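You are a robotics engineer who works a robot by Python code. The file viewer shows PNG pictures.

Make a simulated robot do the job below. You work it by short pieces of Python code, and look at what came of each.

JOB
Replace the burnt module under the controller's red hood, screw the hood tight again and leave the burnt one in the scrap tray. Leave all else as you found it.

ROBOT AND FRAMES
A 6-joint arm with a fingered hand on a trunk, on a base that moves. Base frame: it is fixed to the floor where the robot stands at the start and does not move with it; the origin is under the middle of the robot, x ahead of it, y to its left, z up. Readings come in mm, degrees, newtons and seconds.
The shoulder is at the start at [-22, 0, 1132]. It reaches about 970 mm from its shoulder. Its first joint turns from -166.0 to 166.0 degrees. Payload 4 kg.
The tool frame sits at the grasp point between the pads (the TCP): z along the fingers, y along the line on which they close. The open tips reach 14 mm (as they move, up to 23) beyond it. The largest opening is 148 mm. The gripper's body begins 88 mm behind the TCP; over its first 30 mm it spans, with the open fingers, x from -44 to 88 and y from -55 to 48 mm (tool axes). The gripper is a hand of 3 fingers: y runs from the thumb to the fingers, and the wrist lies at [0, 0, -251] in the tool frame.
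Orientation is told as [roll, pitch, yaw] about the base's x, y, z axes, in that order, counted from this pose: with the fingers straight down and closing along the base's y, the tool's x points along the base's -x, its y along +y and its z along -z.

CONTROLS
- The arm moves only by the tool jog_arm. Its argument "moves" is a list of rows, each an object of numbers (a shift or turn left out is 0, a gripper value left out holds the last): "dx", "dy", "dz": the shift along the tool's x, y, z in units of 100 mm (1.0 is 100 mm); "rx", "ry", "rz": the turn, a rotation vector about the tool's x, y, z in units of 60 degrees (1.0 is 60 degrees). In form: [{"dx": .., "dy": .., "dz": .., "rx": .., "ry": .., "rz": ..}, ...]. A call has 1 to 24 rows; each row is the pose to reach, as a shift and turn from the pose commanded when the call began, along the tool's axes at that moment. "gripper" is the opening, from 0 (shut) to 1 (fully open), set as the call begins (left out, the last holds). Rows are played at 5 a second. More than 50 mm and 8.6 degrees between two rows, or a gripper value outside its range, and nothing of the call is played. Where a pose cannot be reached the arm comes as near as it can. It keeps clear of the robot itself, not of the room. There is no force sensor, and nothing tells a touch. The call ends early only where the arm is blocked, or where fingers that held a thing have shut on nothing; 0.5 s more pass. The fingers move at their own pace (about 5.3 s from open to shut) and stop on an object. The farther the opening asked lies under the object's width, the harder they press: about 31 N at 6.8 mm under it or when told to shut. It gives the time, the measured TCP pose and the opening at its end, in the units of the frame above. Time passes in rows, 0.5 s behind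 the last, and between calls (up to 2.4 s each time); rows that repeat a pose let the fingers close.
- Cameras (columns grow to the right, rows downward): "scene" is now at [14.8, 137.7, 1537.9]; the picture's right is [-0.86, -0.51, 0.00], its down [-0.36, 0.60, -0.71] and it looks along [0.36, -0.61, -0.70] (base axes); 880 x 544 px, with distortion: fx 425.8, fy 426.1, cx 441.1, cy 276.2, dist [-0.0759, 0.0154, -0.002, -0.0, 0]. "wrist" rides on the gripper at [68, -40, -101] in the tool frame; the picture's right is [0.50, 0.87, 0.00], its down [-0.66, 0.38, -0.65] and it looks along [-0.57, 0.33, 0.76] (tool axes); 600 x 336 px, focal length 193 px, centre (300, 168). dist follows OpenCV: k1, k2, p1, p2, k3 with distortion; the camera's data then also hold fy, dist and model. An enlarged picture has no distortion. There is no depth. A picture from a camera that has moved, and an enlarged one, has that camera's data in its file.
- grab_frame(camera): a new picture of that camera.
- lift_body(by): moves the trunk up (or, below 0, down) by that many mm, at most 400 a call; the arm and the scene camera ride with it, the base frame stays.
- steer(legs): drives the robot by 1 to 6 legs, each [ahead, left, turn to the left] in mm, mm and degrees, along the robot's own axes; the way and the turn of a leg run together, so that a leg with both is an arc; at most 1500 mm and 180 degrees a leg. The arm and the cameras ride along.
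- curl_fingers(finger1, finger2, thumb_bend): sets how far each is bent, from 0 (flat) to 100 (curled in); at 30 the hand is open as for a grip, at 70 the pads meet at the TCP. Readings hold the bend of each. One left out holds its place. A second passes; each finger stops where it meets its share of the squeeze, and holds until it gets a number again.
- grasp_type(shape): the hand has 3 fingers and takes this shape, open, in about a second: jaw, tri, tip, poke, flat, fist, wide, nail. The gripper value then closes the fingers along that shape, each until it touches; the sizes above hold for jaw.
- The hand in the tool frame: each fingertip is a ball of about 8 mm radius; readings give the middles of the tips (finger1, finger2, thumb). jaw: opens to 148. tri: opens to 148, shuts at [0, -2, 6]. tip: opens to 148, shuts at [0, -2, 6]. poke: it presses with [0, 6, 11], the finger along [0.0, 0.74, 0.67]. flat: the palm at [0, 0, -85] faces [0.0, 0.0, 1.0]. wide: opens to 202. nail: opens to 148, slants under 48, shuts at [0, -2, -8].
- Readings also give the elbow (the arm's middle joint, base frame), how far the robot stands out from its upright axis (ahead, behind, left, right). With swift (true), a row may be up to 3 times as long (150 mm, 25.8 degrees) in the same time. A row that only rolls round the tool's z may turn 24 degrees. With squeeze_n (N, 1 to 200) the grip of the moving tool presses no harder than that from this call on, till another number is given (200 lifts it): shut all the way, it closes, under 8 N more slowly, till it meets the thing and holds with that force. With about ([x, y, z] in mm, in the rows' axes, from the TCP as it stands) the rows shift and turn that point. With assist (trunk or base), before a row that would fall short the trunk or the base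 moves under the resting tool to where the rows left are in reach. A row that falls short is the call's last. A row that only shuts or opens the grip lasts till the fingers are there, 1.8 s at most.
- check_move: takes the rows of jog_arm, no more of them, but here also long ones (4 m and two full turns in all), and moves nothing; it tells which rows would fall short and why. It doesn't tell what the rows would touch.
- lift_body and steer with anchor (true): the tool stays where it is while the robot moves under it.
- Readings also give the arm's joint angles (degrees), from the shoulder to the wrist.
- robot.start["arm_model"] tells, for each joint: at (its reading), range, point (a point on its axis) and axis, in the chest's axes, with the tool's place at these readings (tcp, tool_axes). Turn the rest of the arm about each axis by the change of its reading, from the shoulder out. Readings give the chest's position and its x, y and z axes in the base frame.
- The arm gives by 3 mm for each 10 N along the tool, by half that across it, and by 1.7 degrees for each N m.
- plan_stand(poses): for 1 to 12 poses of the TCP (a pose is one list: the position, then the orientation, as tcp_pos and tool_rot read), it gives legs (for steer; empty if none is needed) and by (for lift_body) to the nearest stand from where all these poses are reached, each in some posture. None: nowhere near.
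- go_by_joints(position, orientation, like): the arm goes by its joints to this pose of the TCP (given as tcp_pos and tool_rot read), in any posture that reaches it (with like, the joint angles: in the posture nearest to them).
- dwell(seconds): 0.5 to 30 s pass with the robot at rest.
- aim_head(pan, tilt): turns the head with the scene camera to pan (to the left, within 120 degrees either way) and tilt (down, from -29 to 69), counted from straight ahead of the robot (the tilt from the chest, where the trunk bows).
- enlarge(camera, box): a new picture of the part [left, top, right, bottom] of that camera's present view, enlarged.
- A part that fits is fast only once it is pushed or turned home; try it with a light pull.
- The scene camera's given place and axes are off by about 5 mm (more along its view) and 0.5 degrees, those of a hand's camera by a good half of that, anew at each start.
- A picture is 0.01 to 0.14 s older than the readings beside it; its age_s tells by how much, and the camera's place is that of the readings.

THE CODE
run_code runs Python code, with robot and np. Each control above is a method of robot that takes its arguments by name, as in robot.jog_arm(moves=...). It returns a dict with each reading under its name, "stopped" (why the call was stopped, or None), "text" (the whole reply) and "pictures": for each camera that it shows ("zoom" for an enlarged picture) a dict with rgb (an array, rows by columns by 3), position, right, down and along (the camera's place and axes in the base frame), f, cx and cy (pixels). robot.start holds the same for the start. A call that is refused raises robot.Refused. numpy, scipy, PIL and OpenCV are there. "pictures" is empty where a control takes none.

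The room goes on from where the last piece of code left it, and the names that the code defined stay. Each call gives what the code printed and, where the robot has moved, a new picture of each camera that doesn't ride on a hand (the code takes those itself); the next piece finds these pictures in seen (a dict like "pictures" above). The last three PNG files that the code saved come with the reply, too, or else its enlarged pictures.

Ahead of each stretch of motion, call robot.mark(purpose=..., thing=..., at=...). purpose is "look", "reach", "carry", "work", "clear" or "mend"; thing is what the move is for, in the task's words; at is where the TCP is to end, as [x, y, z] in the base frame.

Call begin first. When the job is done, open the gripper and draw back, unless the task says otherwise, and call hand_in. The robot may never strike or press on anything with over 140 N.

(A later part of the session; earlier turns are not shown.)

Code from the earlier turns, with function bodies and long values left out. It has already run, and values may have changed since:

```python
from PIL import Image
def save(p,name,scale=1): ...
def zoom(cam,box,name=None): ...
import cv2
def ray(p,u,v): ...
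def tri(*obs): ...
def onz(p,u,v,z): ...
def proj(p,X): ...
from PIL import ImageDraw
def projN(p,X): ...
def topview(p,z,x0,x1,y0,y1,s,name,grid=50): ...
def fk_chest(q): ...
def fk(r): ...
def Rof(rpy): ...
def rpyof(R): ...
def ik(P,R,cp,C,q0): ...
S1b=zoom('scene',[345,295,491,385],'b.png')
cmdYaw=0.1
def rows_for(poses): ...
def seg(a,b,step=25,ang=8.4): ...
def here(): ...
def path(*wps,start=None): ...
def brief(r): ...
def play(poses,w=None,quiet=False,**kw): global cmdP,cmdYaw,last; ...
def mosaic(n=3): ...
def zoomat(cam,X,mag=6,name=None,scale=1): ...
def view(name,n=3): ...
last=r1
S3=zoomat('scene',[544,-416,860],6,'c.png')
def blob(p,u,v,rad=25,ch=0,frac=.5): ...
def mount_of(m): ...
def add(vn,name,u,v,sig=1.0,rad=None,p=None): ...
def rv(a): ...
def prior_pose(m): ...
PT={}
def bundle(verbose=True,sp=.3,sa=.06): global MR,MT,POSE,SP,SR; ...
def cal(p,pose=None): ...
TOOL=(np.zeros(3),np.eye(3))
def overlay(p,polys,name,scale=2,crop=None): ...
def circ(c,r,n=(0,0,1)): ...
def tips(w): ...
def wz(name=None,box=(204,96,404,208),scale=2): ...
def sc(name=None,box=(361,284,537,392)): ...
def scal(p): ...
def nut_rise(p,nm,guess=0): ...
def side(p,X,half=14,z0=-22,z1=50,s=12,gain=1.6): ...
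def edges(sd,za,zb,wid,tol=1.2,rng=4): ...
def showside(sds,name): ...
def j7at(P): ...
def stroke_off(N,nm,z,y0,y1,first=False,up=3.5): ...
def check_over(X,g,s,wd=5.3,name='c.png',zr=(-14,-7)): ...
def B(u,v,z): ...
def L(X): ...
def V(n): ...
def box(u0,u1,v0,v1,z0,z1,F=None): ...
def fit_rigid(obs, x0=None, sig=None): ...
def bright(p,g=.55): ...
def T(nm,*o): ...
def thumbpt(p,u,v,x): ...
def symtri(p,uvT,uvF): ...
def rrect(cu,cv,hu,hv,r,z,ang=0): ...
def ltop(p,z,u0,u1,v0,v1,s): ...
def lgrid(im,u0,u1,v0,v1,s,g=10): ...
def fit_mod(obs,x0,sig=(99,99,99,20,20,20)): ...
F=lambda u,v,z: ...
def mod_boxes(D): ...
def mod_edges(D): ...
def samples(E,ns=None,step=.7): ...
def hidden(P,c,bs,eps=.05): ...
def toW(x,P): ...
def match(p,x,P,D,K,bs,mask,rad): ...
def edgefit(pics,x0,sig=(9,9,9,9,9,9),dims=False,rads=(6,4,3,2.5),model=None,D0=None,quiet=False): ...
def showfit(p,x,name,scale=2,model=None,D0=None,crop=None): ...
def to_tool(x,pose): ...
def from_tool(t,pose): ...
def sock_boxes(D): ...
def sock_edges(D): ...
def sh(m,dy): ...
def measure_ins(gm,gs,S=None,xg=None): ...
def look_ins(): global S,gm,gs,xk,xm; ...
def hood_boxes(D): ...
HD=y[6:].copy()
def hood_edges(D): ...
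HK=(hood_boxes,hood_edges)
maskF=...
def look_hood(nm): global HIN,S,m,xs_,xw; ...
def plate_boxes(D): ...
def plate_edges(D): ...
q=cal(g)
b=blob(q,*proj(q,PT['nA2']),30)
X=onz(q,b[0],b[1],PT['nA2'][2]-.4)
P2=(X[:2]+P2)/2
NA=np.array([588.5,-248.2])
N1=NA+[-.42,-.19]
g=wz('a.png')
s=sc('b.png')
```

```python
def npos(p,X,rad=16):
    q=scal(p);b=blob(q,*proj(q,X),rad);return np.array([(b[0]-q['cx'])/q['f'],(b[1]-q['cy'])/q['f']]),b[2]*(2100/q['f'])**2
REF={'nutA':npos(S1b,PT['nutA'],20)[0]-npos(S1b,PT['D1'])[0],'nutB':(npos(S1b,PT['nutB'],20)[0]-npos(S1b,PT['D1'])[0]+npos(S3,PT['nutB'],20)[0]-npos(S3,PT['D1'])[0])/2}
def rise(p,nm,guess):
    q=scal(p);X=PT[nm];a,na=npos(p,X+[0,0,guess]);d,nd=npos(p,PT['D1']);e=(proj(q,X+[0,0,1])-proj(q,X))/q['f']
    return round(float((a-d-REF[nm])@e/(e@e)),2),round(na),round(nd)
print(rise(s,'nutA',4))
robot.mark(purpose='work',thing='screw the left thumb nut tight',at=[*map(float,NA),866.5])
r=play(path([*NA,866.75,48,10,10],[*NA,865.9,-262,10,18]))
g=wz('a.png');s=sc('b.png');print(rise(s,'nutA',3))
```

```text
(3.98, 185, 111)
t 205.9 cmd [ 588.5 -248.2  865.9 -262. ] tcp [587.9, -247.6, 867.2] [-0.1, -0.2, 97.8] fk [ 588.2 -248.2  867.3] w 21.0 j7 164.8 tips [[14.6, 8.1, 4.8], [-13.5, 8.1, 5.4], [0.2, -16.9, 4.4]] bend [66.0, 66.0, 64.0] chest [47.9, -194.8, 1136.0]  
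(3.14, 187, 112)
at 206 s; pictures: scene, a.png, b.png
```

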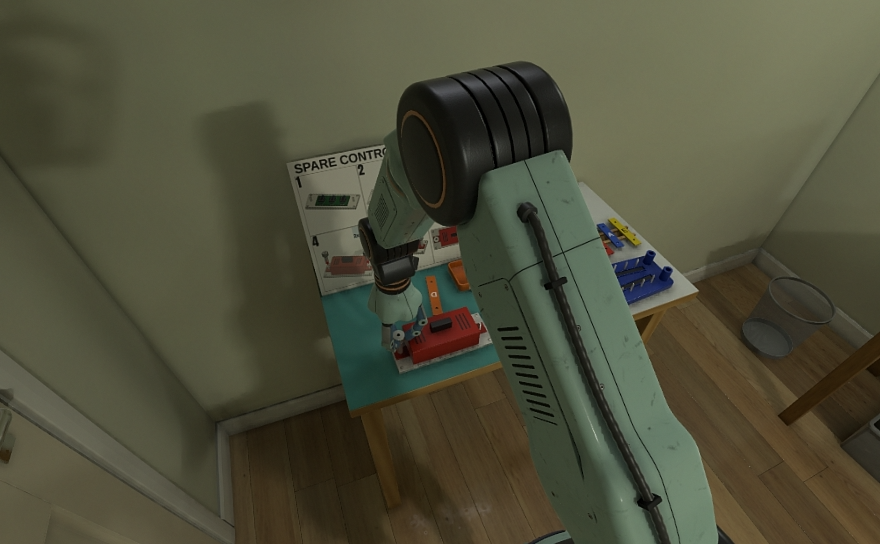

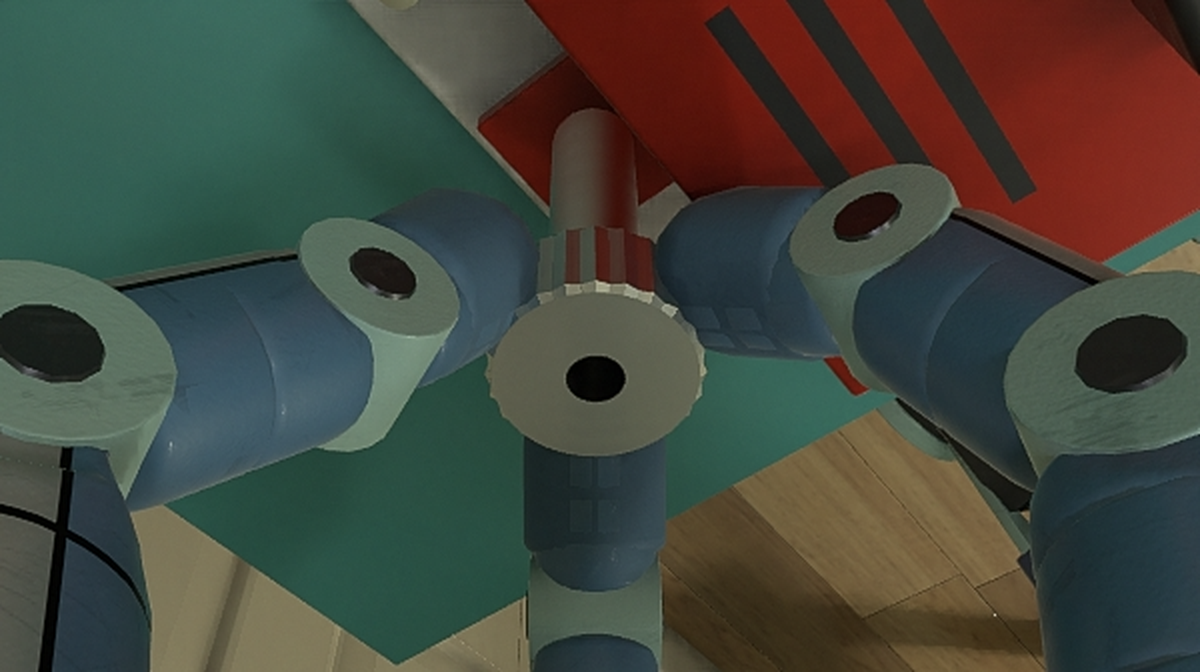

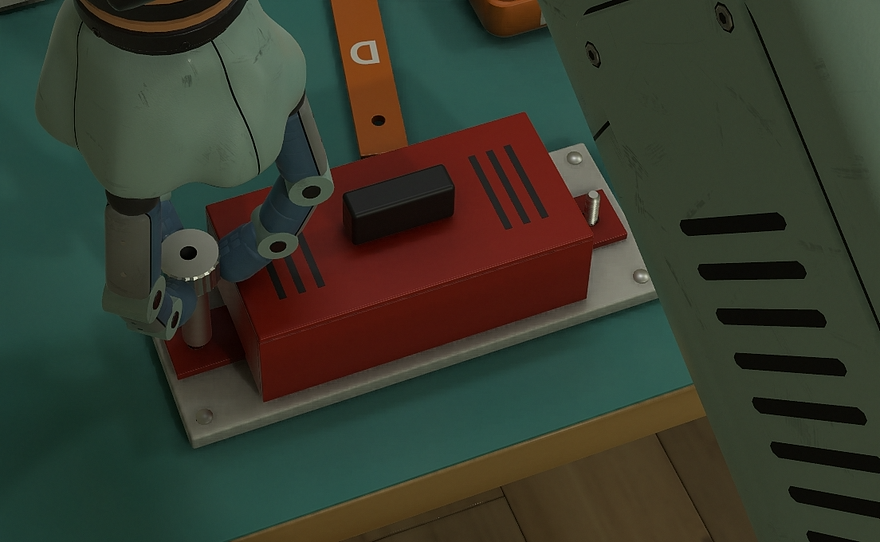

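```python
def stroke_on(N,nm,h,y0,y1):
    z=866.5+h
    play([here()]+path([*N,z,y0,10,22]),w=33,quiet=True)
    play([here()],w=0,quiet=True);assert 17<last['width']<26,last['width']
    play(path([*N,z-.05,y0-20,10,10],[*N,z-(y0-y1)/360,y1,10,20]))
    wz('a.png');h2=rise(sc('b.png'),nm,h-(y0-y1)/360);print(h2);return h2[0]
h=3.1
for k in range(3):
    h2=stroke_on(NA,'nutA',h,68,-262)
    if not .6<h-h2<1.25: break
    h=h2
```

```text
t 216.7 cmd [ 588.5 -248.2  868.7 -262. ] tcp [588.1, -247.1, 868.8] [0.1, -0.1, 98.1] fk [ 589.  -248.1  868.2] w 23.0 j7 164.8 tips [[15.5, 7.9, 4.0], [-14.1, 8.6, 4.8], [0.2, -16.6, 3.4]] bend [66.0, 66.0, 64.0] chest [48.3, -194.9, 1136.0]  
(2.21, 186, 109)
t 227.4 cmd [ 588.5 -248.2  867.8 -262. ] tcp [588.3, -247.6, 868.9] [0.2, -0.1, 98.0] fk [ 588.  -247.9  867. ] w 20.4 j7 164.9 tips [[13.6, 8.9, 5.2], [-14.0, 8.1, 5.1], [-0.1, -15.8, 6.0]] bend [66.0, 66.0, 64.0] chest [48.3, -194.8, 1136.0]  
(1.34, 188, 110)
t 237.4 cmd [ 588.5 -248.2  866.9 -262. ] tcp [589.2, -247.0, 867.5] [-0.2, -0.3, 97.8] fk [ 588.9 -248.2  867.5] w 20.8 j7 164.8 tips [[14.2, 10.1, 5.6], [-14.4, 9.4, 5.2], [0.0, -16.0, 4.4]] bend [66.0, 66.0, 65.0] chest [48.3, -194.7, 1136.0]  
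(0.39, 183, 113)
at 237 s; pictures: scene, a.png, b.png
```

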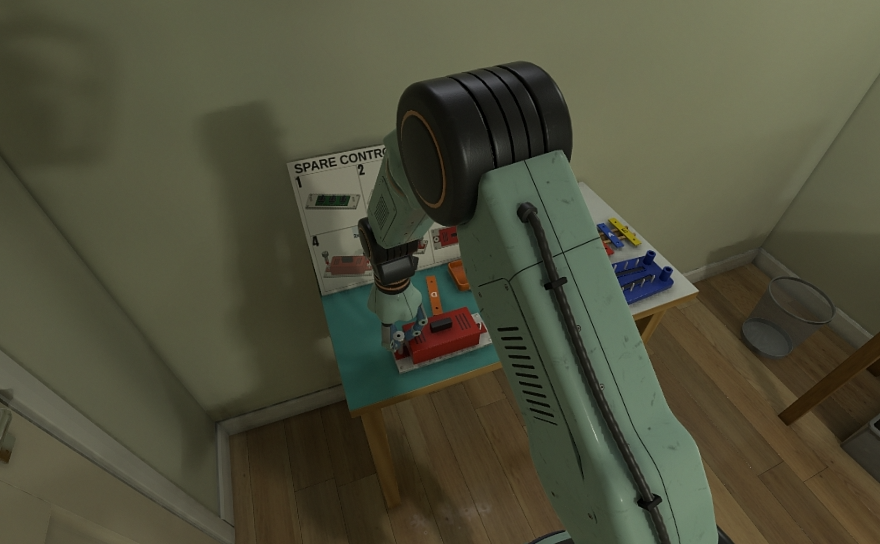

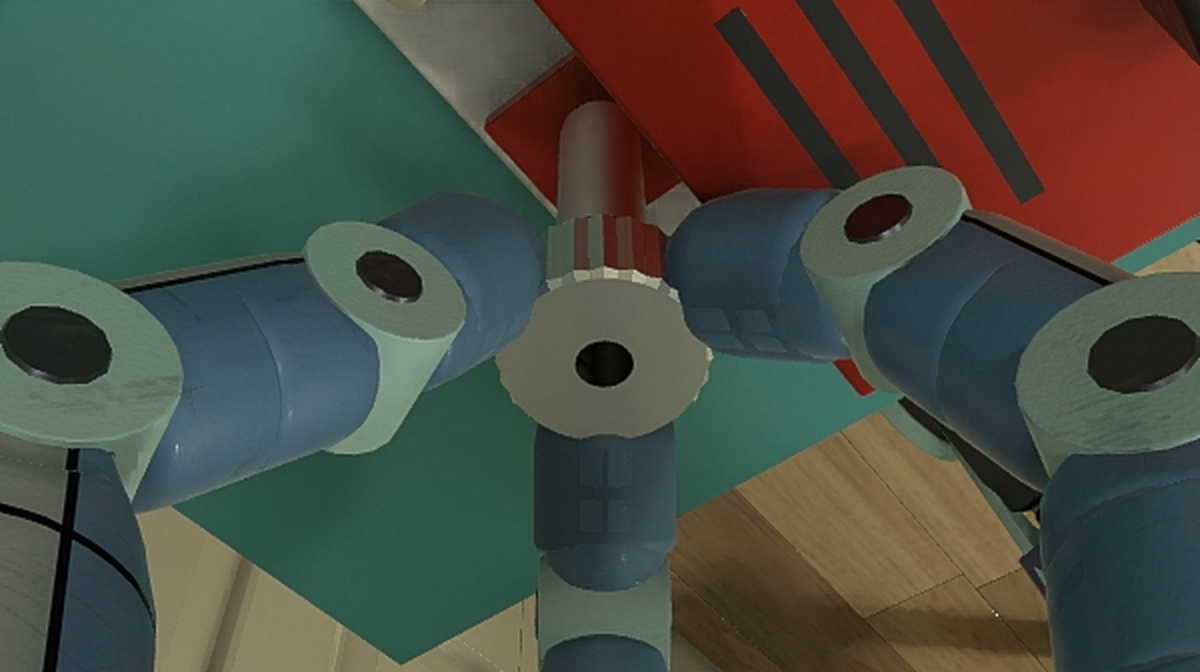

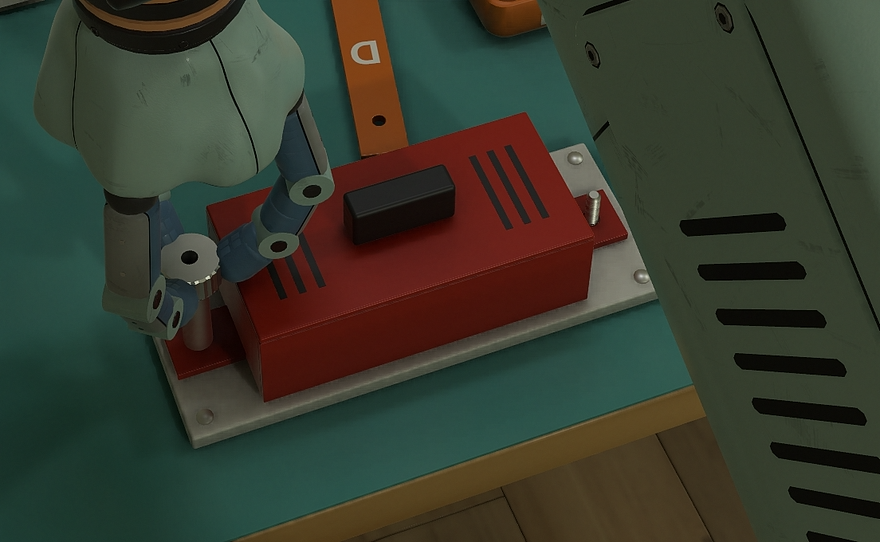

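```python
def knurl():
    g=wz(None,(253,124,353,180));q=cal(g,TOOL);b=blob(q,306,196,60);o,d=ray(q,b[0],b[1]);t=-(o[:2]@d[:2])/(d[:2]@d[:2]);c=o+t*d
    a0=np.arctan2(o[1]-c[1],o[0]-c[0]);a=a0+np.radians(np.linspace(-45,45,900));z=np.linspace(-3,7,100)
    G=c+np.stack([12.3*np.cos(a)[None,:]+0*z[:,None],12.3*np.sin(a)[None,:]+0*z[:,None],z[:,None]+0*a[None,:]],-1)
    u,v=projN(q,G);im=Image.fromarray(cv2.remap(bright(g,.7)['rgb'],(u-.5).astype('f4'),(v-.5).astype('f4'),cv2.INTER_CUBIC));dr=ImageDraw.Draw(im)
    for k in range(0,900,150): dr.line([k,0,k,12],fill=(255,255,0))
    lag=(last['tool_rot'][2]-cmdYaw+180)%360-180;lag2=(rpyof(fk(last)[1])[2]-cmdYaw+180)%360-180
    dr.text((3,85),'yaw %.0f lag %.1f %.1f'%(cmdYaw,lag,lag2),fill=(255,255,0));print('yaw',cmdYaw,'lag',round(lag,2),round(lag2,2))
    KN.append(np.array(im));Image.fromarray(np.vstack(KN[-8:])).save('a.png');return (lag+lag2)/2
KN=[]
play([here()]+path([*NA,866.8,68,10,22]),w=33,quiet=True)
play([here()],w=0);knurl()
play(path([*NA,866.75,48,10,10],[*NA,866.55,-32,10,20],[*NA,866.5,-57,10,6.5]));knurl()
print(rise(sc('b.png'),'nutA',0))
```

```text
t 242.9 cmd [ 588.5 -248.2  866.8   68. ] tcp [589.3, -248.3, 868.1] [0.1, -0.1, 67.9] fk [ 589.4 -248.6  867.3] w 19.7 j7 -165.4 tips [[14.5, 9.0, 5.1], [-13.8, 9.0, 4.9], [0.0, -16.1, 4.9]] bend [65.0, 66.0, 65.0] chest [48.4, -194.9, 1136.0]  
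yaw 68.0 lag -0.1 0.04
t 245.4 cmd [ 588.5 -248.2  866.5  -57. ] tcp [587.0, -247.2, 867.8] [-0.3, 0.0, -57.3] fk [ 587.3 -248.8  866.6] w 19.7 j7 -39.6 tips [[14.5, 9.0, 5.1], [-13.8, 9.0, 4.9], [0.0, -16.1, 4.9]] bend [65.0, 66.0, 65.0] chest [48.1, -195.1, 1136.0]  
yaw -57.0 lag -0.3 -0.25
(-0.15, 973, 110)
at 245 s; pictures: scene, a.png, b.png
```

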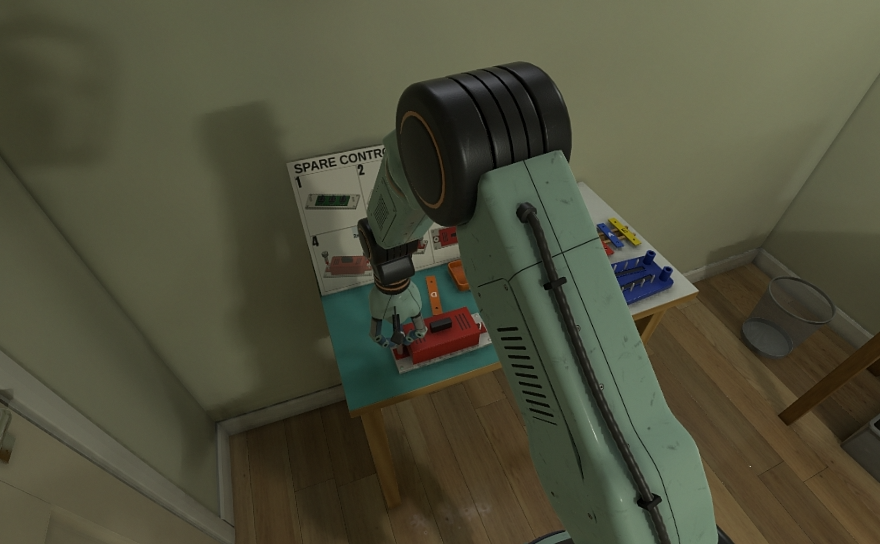

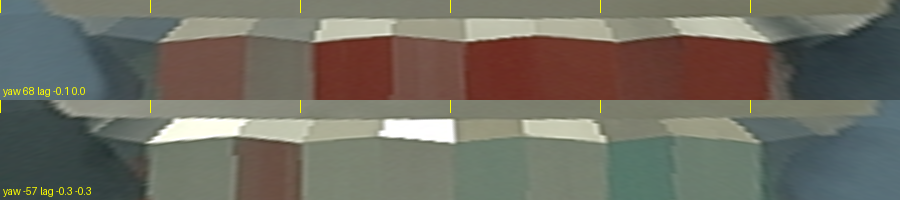

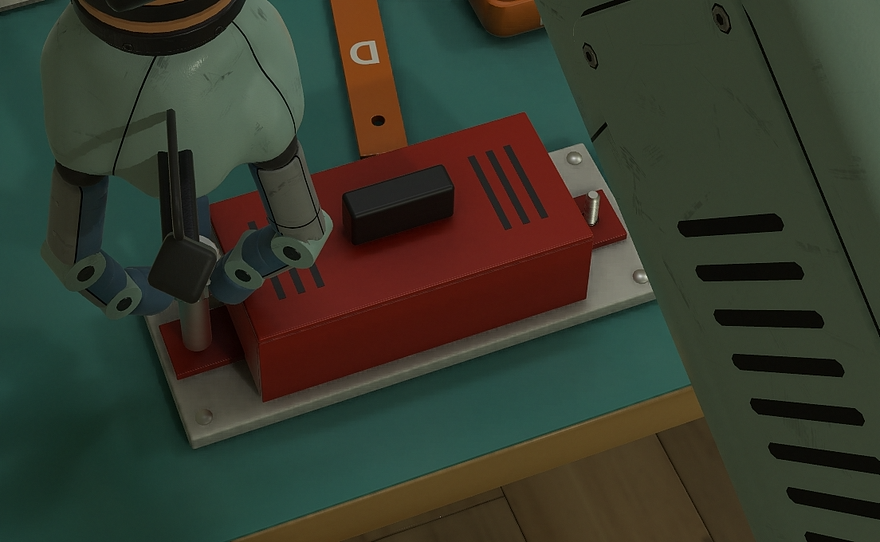

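```python
for yv in(-68,-79):
    play(path([*NA,866.5,yv,10,4]));knurl()
wz('b.png');
```

```text
t 246.3 cmd [ 588.5 -248.2  866.5  -68. ] tcp [586.7, -246.9, 867.7] [-0.3, 0.1, -67.9] fk [ 587.3 -248.9  866.2] w 19.7 j7 -28.8 tips [[13.7, 8.6, 5.3], [-15.3, 7.6, 5.4], [0.0, -16.1, 4.9]] bend [66.0, 66.0, 65.0] chest [48.1, -195.1, 1136.0]  
yaw -68.0 lag 0.1 -0.05
t 247.3 cmd [ 588.5 -248.2  866.5  -79. ] tcp [586.7, -246.8, 867.7] [0.1, 0.0, -79.1] fk [ 587.4 -248.1  866.3] w 19.7 j7 -17.9 tips [[15.3, 9.9, 5.4], [-15.3, 7.6, 5.4], [0.0, -16.1, 4.9]] bend [66.0, 66.0, 65.0] chest [48.1, -195.1, 1136.0]  
yaw -79.0 lag -0.1 -0.2
at 247 s; pictures: scene, a.png, b.png
```

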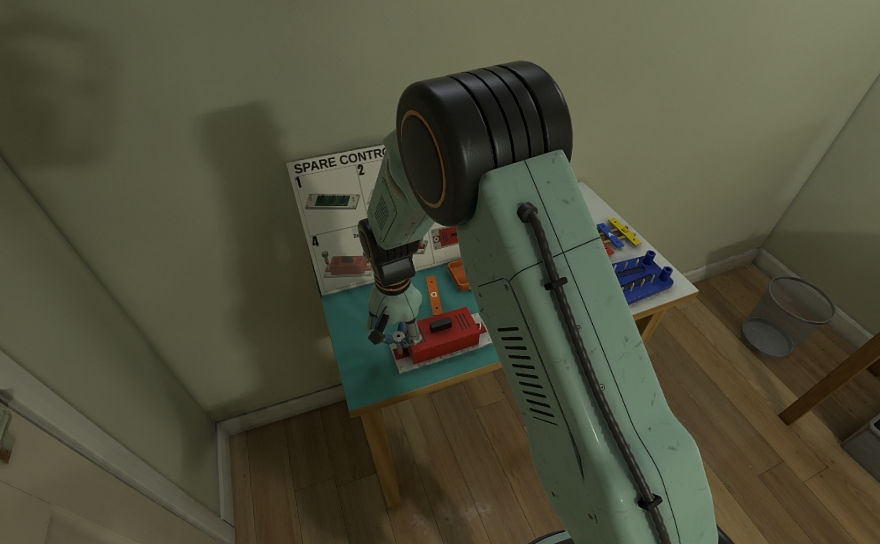

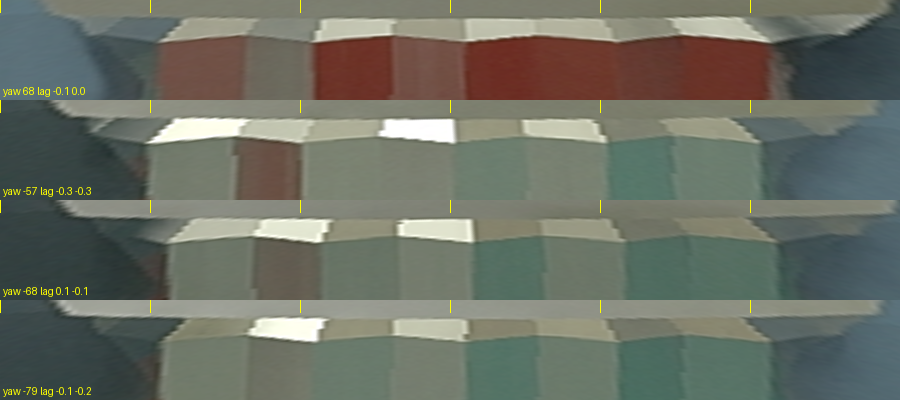

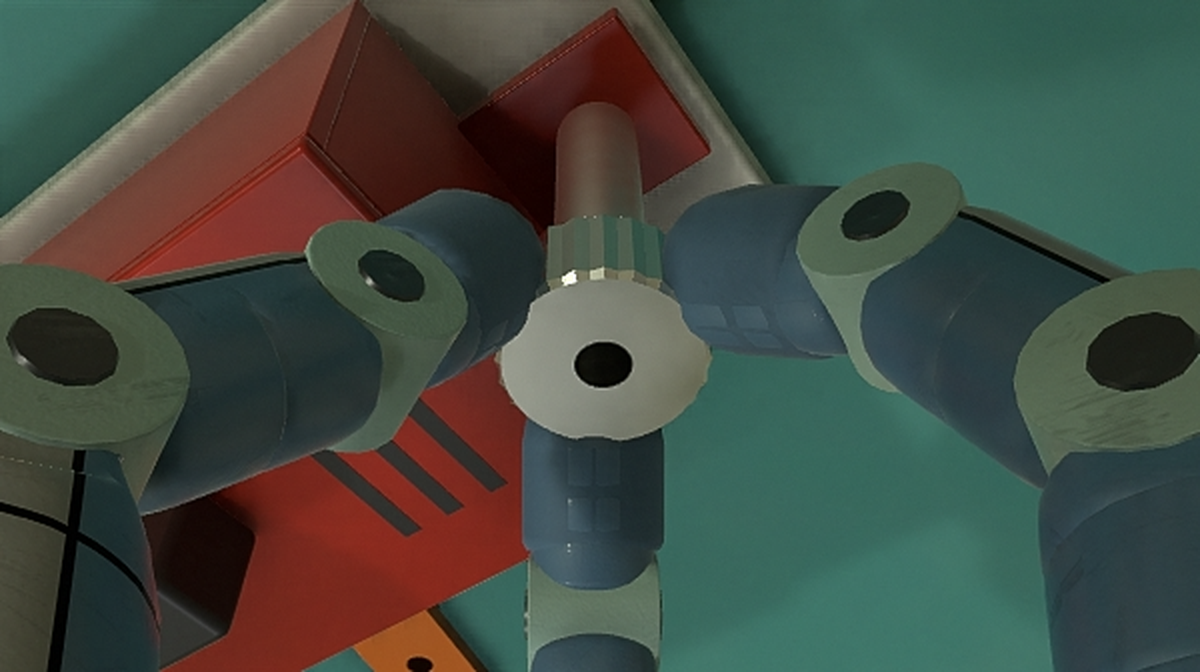

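```python
print(rise(sc(),'nutA',0))
play(path([*NA,866.45,-99,10,5]));knurl()
wz('b.png');print(rise(sc('c.png'),'nutA',0))
```

```text
(-0.12, 182, 108)
t 248.5 cmd [ 588.5 -248.2  866.5  -99. ] tcp [586.5, -246.9, 867.6] [-0.2, 0.0, -99.1] fk [ 587.3 -248.5  866.6] w 19.7 j7 2.3 tips [[15.4, 7.8, 5.0], [-13.8, 9.7, 5.0], [0.0, -16.1, 4.9]] bend [65.0, 66.0, 65.0] chest [48.0, -195.1, 1136.0]  
yaw -99.0 lag -0.1 -0.23
(-0.17, 181, 110)
at 248 s; pictures: scene, a.png, b.png, c.png
```

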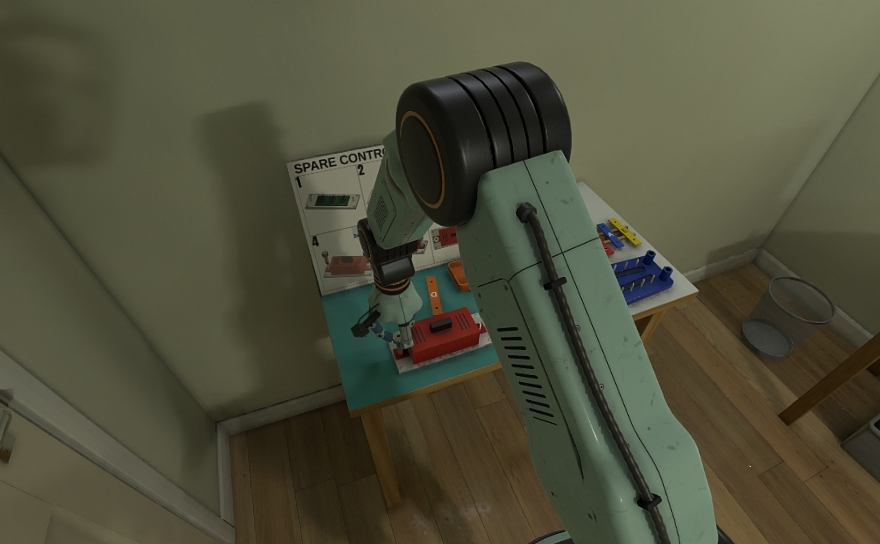

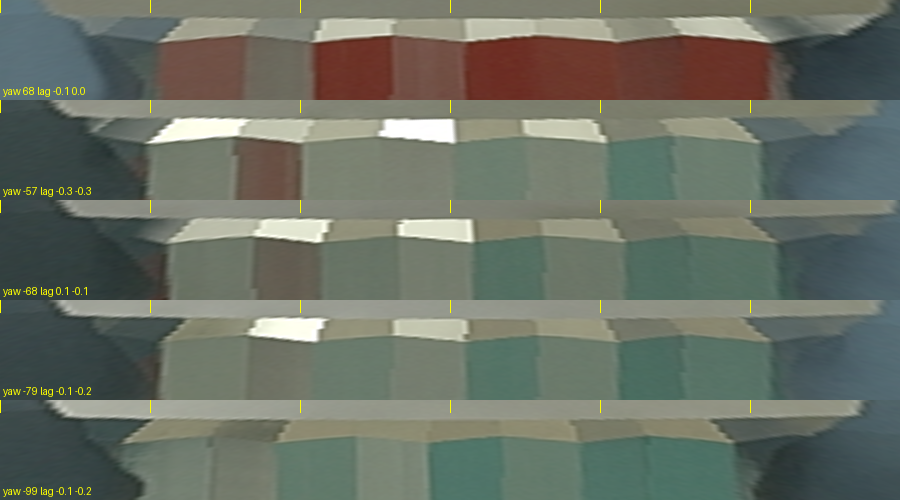

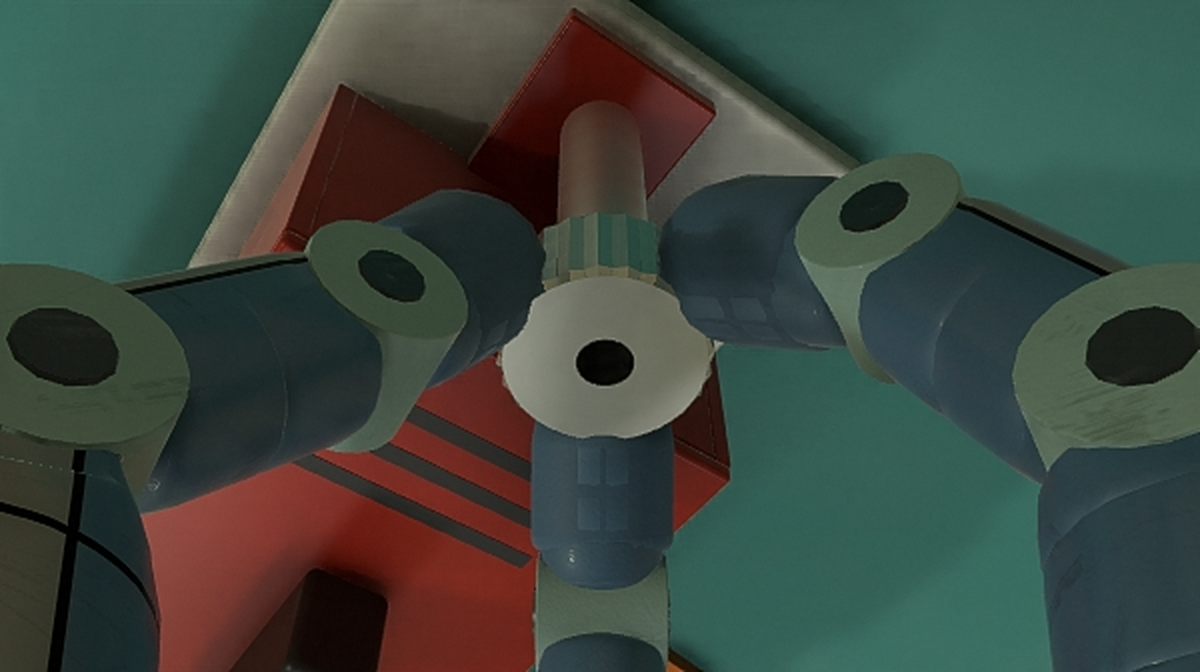

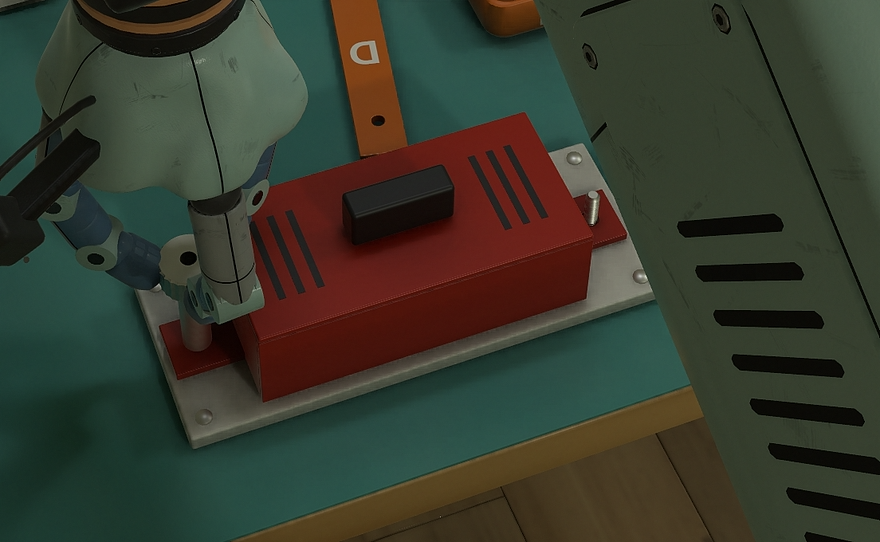

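```python
play(path([*NA,866.45,-109,10,3.4]));knurl()
wz('b.png');
```

```text
t 249.5 cmd [ 588.5 -248.2  866.5 -109. ] tcp [586.5, -246.9, 867.6] [-0.2, 0.0, -108.9] fk [ 587.7 -248.3  866.8] w 19.8 j7 11.8 tips [[15.4, 7.8, 5.0], [-13.8, 9.7, 5.0], [0.0, -16.1, 4.9]] bend [65.0, 66.0, 65.0] chest [47.9, -195.0, 1136.0]  
yaw -109.0 lag 0.1 0.19
at 249 s; pictures: scene, a.png, b.png
```

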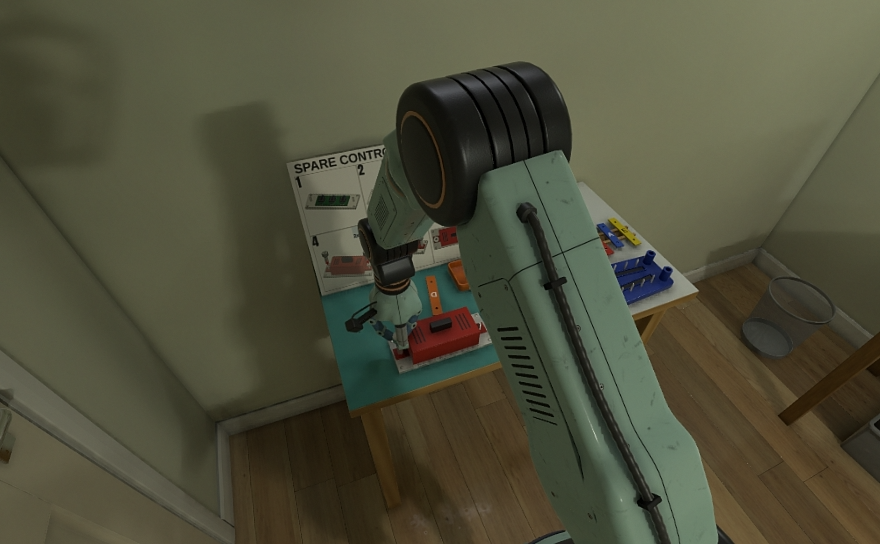

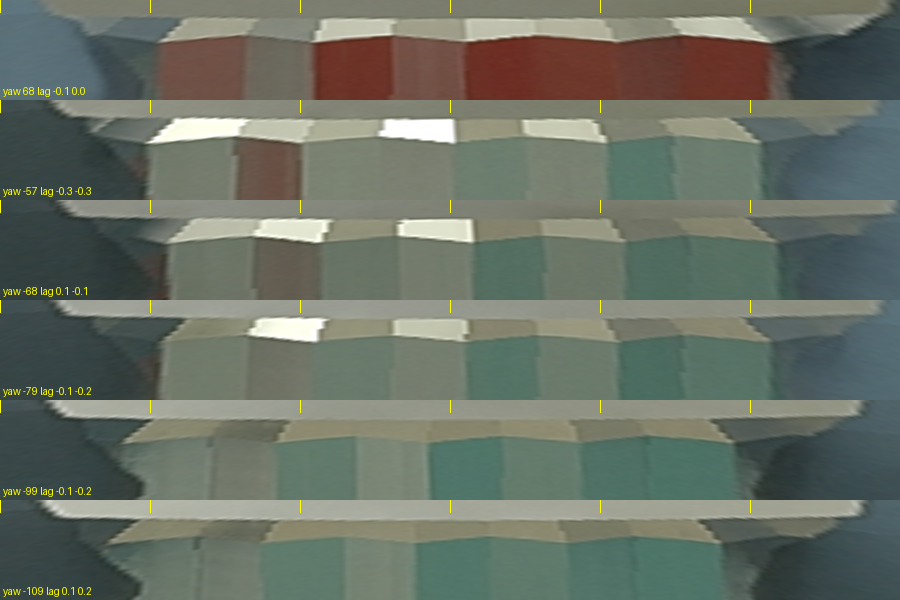

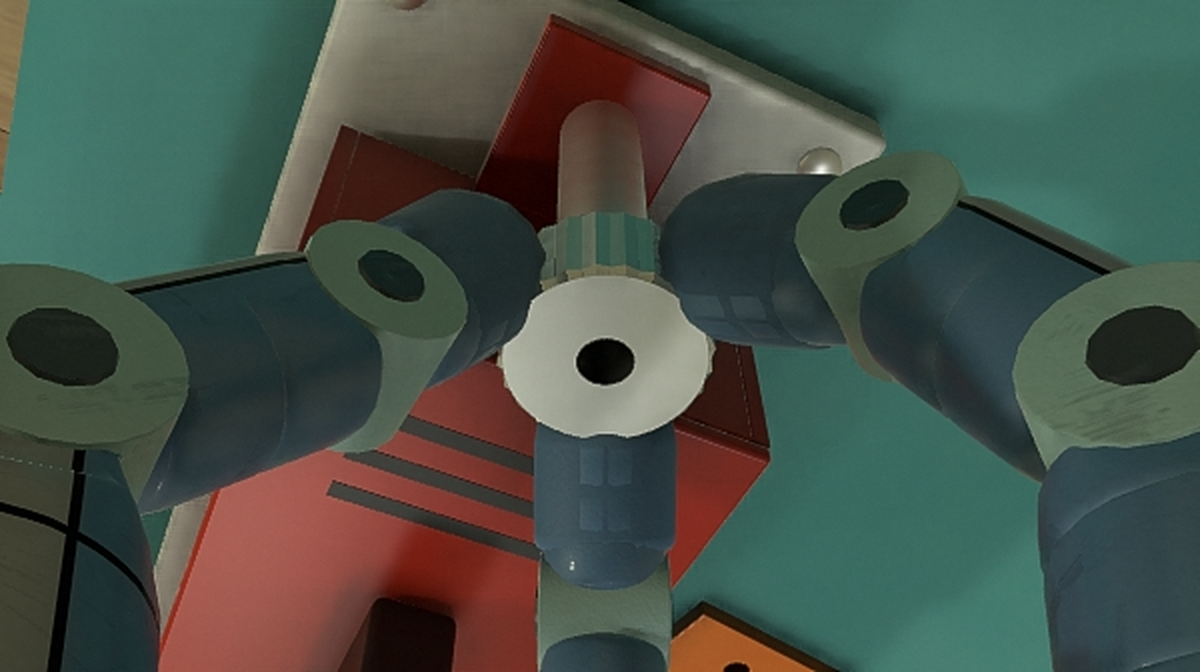

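```python
for yv in(-121,-133):
    play(path([*NA,866.4,yv,10,4]));knurl()
wz('b.png');print(rise(sc('c.png'),'nutA',0))
```

```text
t 250.4 cmd [ 588.5 -248.2  866.4 -121. ] tcp [586.5, -246.7, 867.6] [-0.1, -0.2, -120.9] fk [ 587.8 -248.2  866.7] w 19.8 j7 24.1 tips [[16.1, 8.1, 4.7], [-13.8, 9.7, 5.0], [0.0, -16.1, 4.9]] bend [65.0, 66.0, 65.0] chest [48.0, -195.1, 1136.0]  
yaw -121.0 lag 0.1 0.23
t 251.4 cmd [ 588.5 -248.2  866.4 -133. ] tcp [586.7, -247.9, 866.0] [-0.3, -0.2, -132.6] fk [ 587.7 -248.3  866.7] w 19.8 j7 35.6 tips [[15.0, 8.1, 5.3], [-13.8, 9.7, 5.0], [0.0, -16.1, 4.9]] bend [65.0, 66.0, 65.0] chest [47.9, -195.0, 1136.0]  
yaw -133.0 lag 0.4 0.39
(-0.03, 186, 109)
at 251 s; pictures: scene, a.png, b.png, c.png
```

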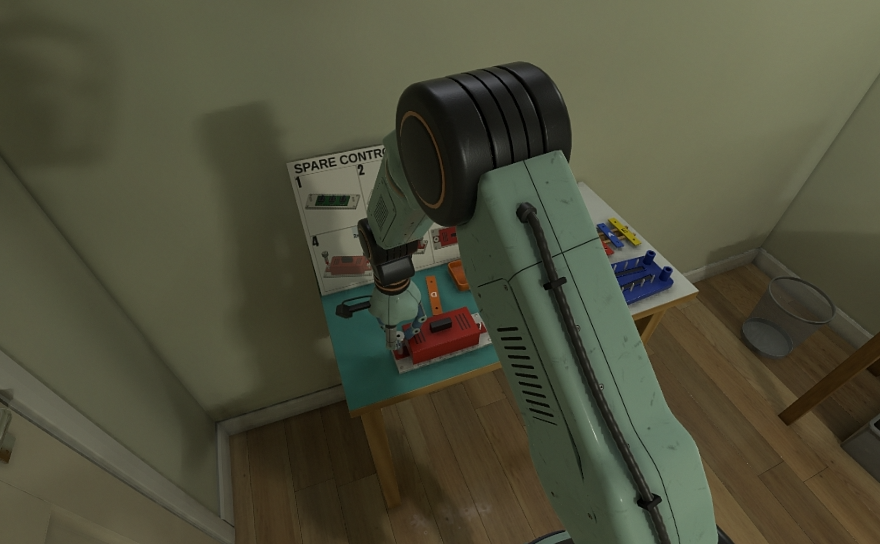

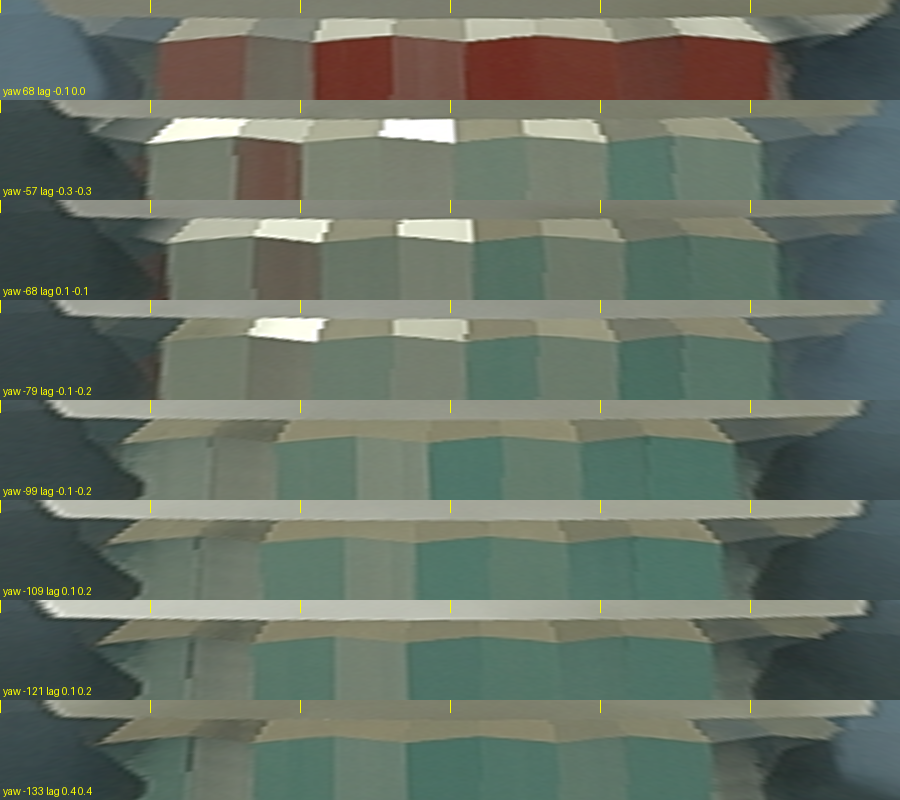

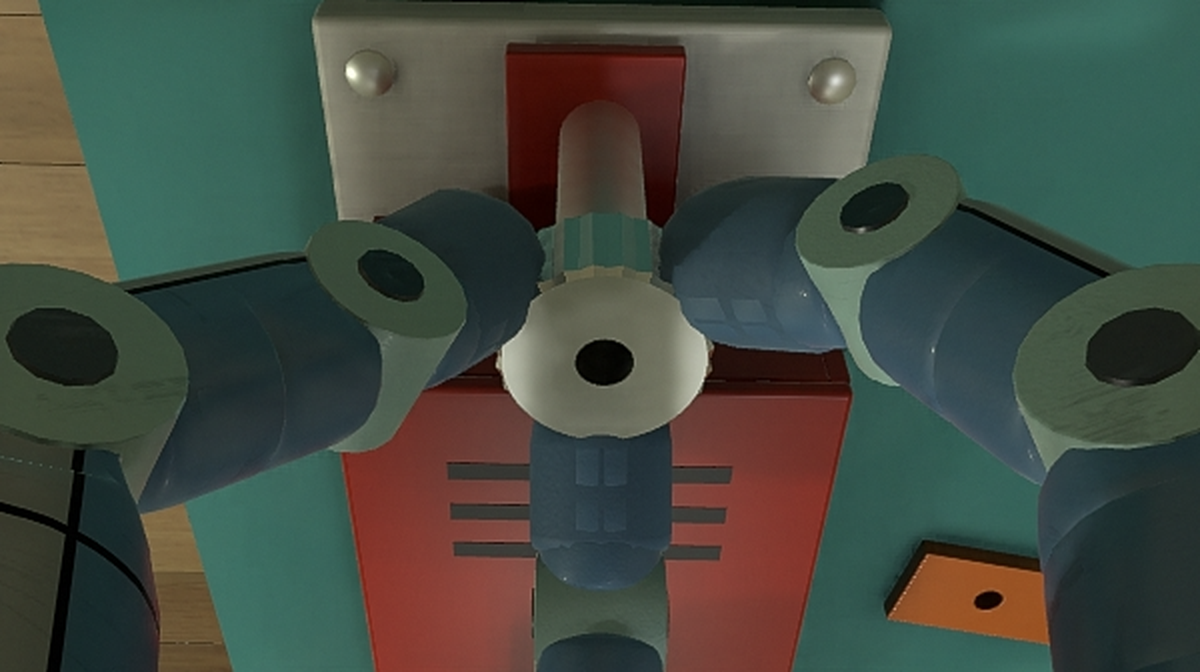

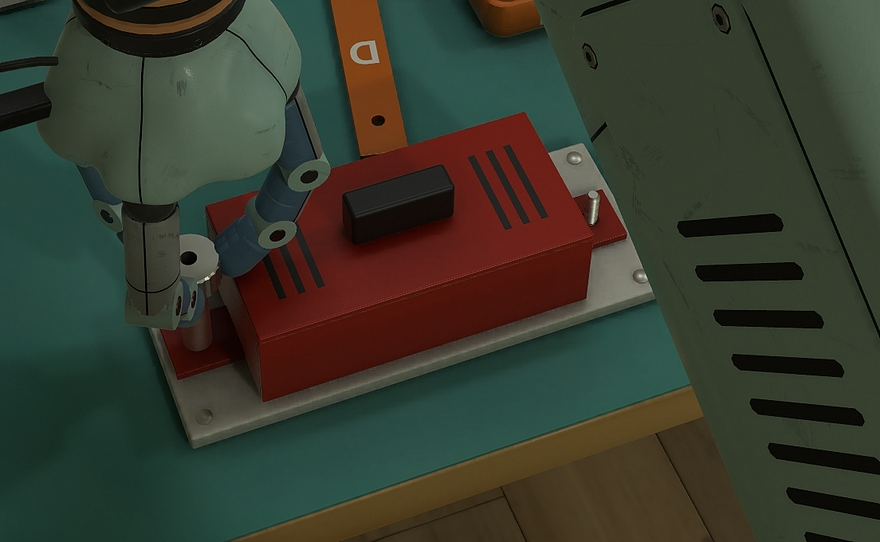

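```python
def flex():
    g=wz('b.png');a=blob(g,437,104,30,1);b=blob(g,195,137,30,1);c=blob(g,302,181,30)
    print('finger1 disc',np.round(a[:2],1),'thumb',np.round(b[:2],1),'bore',np.round(c[:2],1))
flex()
play(path([*NA,866.35,-153,10,5]));knurl();flex();print(rise(sc('c.png'),'nutA',0))
```

```text
finger1 disc [437.3 103.6] thumb [195.7 137.8] bore [302.3 181.3]
t 252.6 cmd [ 588.5 -248.2  866.4 -153. ] tcp [587.0, -247.4, 867.0] [-0.1, -0.3, -152.8] fk [ 587.7 -247.6  866.2] w 19.8 j7 56.0 tips [[13.7, 9.6, 5.0], [-15.0, 8.0, 5.5], [0.0, -16.1, 4.9]] bend [66.0, 66.0, 65.0] chest [47.9, -194.7, 1136.0]  
yaw -153.0 lag 0.2 0.25
finger1 disc [437.3 110.2] thumb [195.1 137.4] bore [300.3 182.5]
(-0.13, 186, 113)
at 253 s; pictures: scene, a.png, b.png, c.png
```

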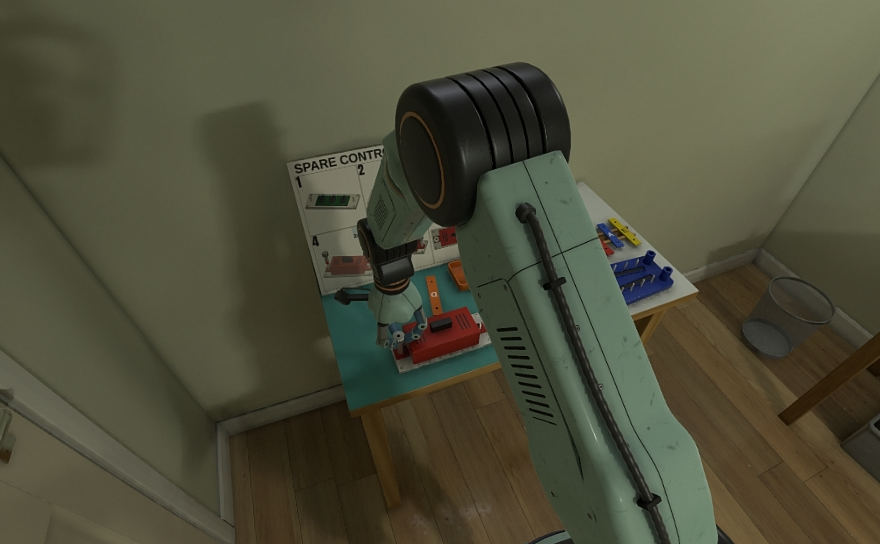

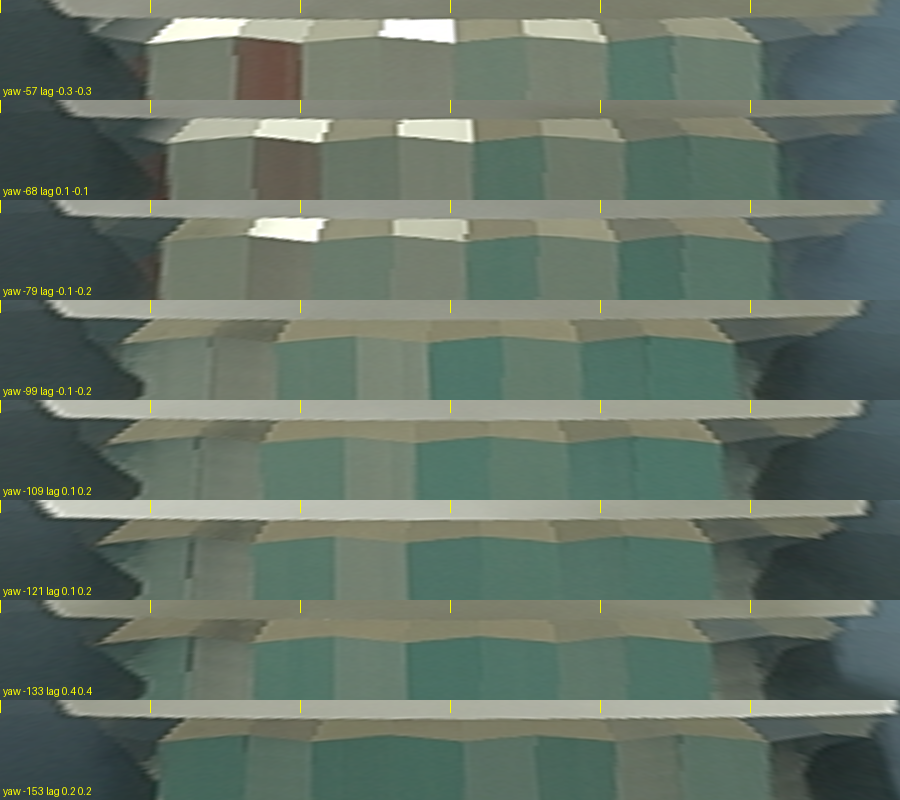

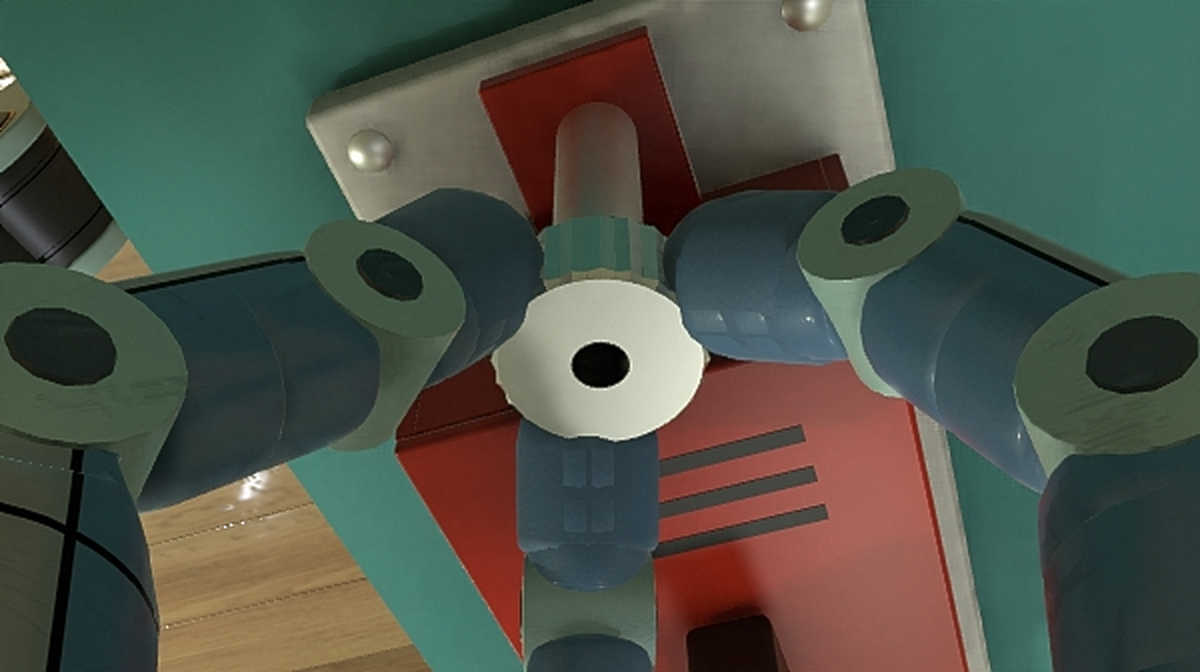

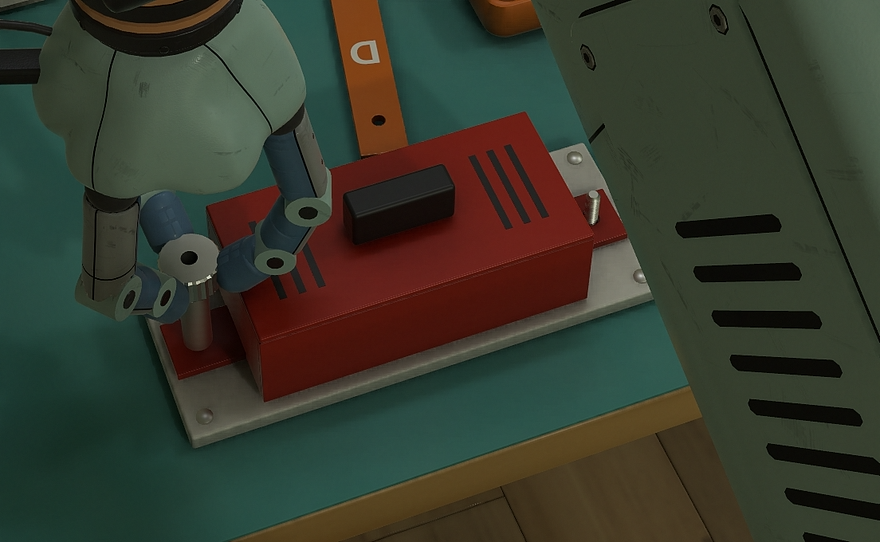

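```python
gf=wz(None,(278,100,328,128));save(bright(gf,.7),'a.png',2)
sA=sc(None,(375,325,424,355));save(bright(sA,.7),'b.png',1)
ia=side(scal(sA),[*PT['nutA'][:2],808.3],20,-25,75,8,1.8);ib=side(scal(S1b),[*PT['nutA'][:2],808.3],20,-25,75,8,1.8);showside([ia,ib],'c.png')
m=view('v26')
xw=edgefit([(cal(m),maskF+[[(850,330),(970,330),(970,520),(850,520)]])],[-.9,.7,805.2,0,0,.1],(9,9,9,.3,.3,9),model=HK,D0=HD,rads=(7,5,3,2))
```

```text
pose [ -0.54  -0.09 804.89  -0.01  -0.15  -0.06] sd [0.11 0.14 0.1  0.05 0.16 0.07] rms 0.41 [760]
at 253 s; pictures: a.png, b.png, c.png
```

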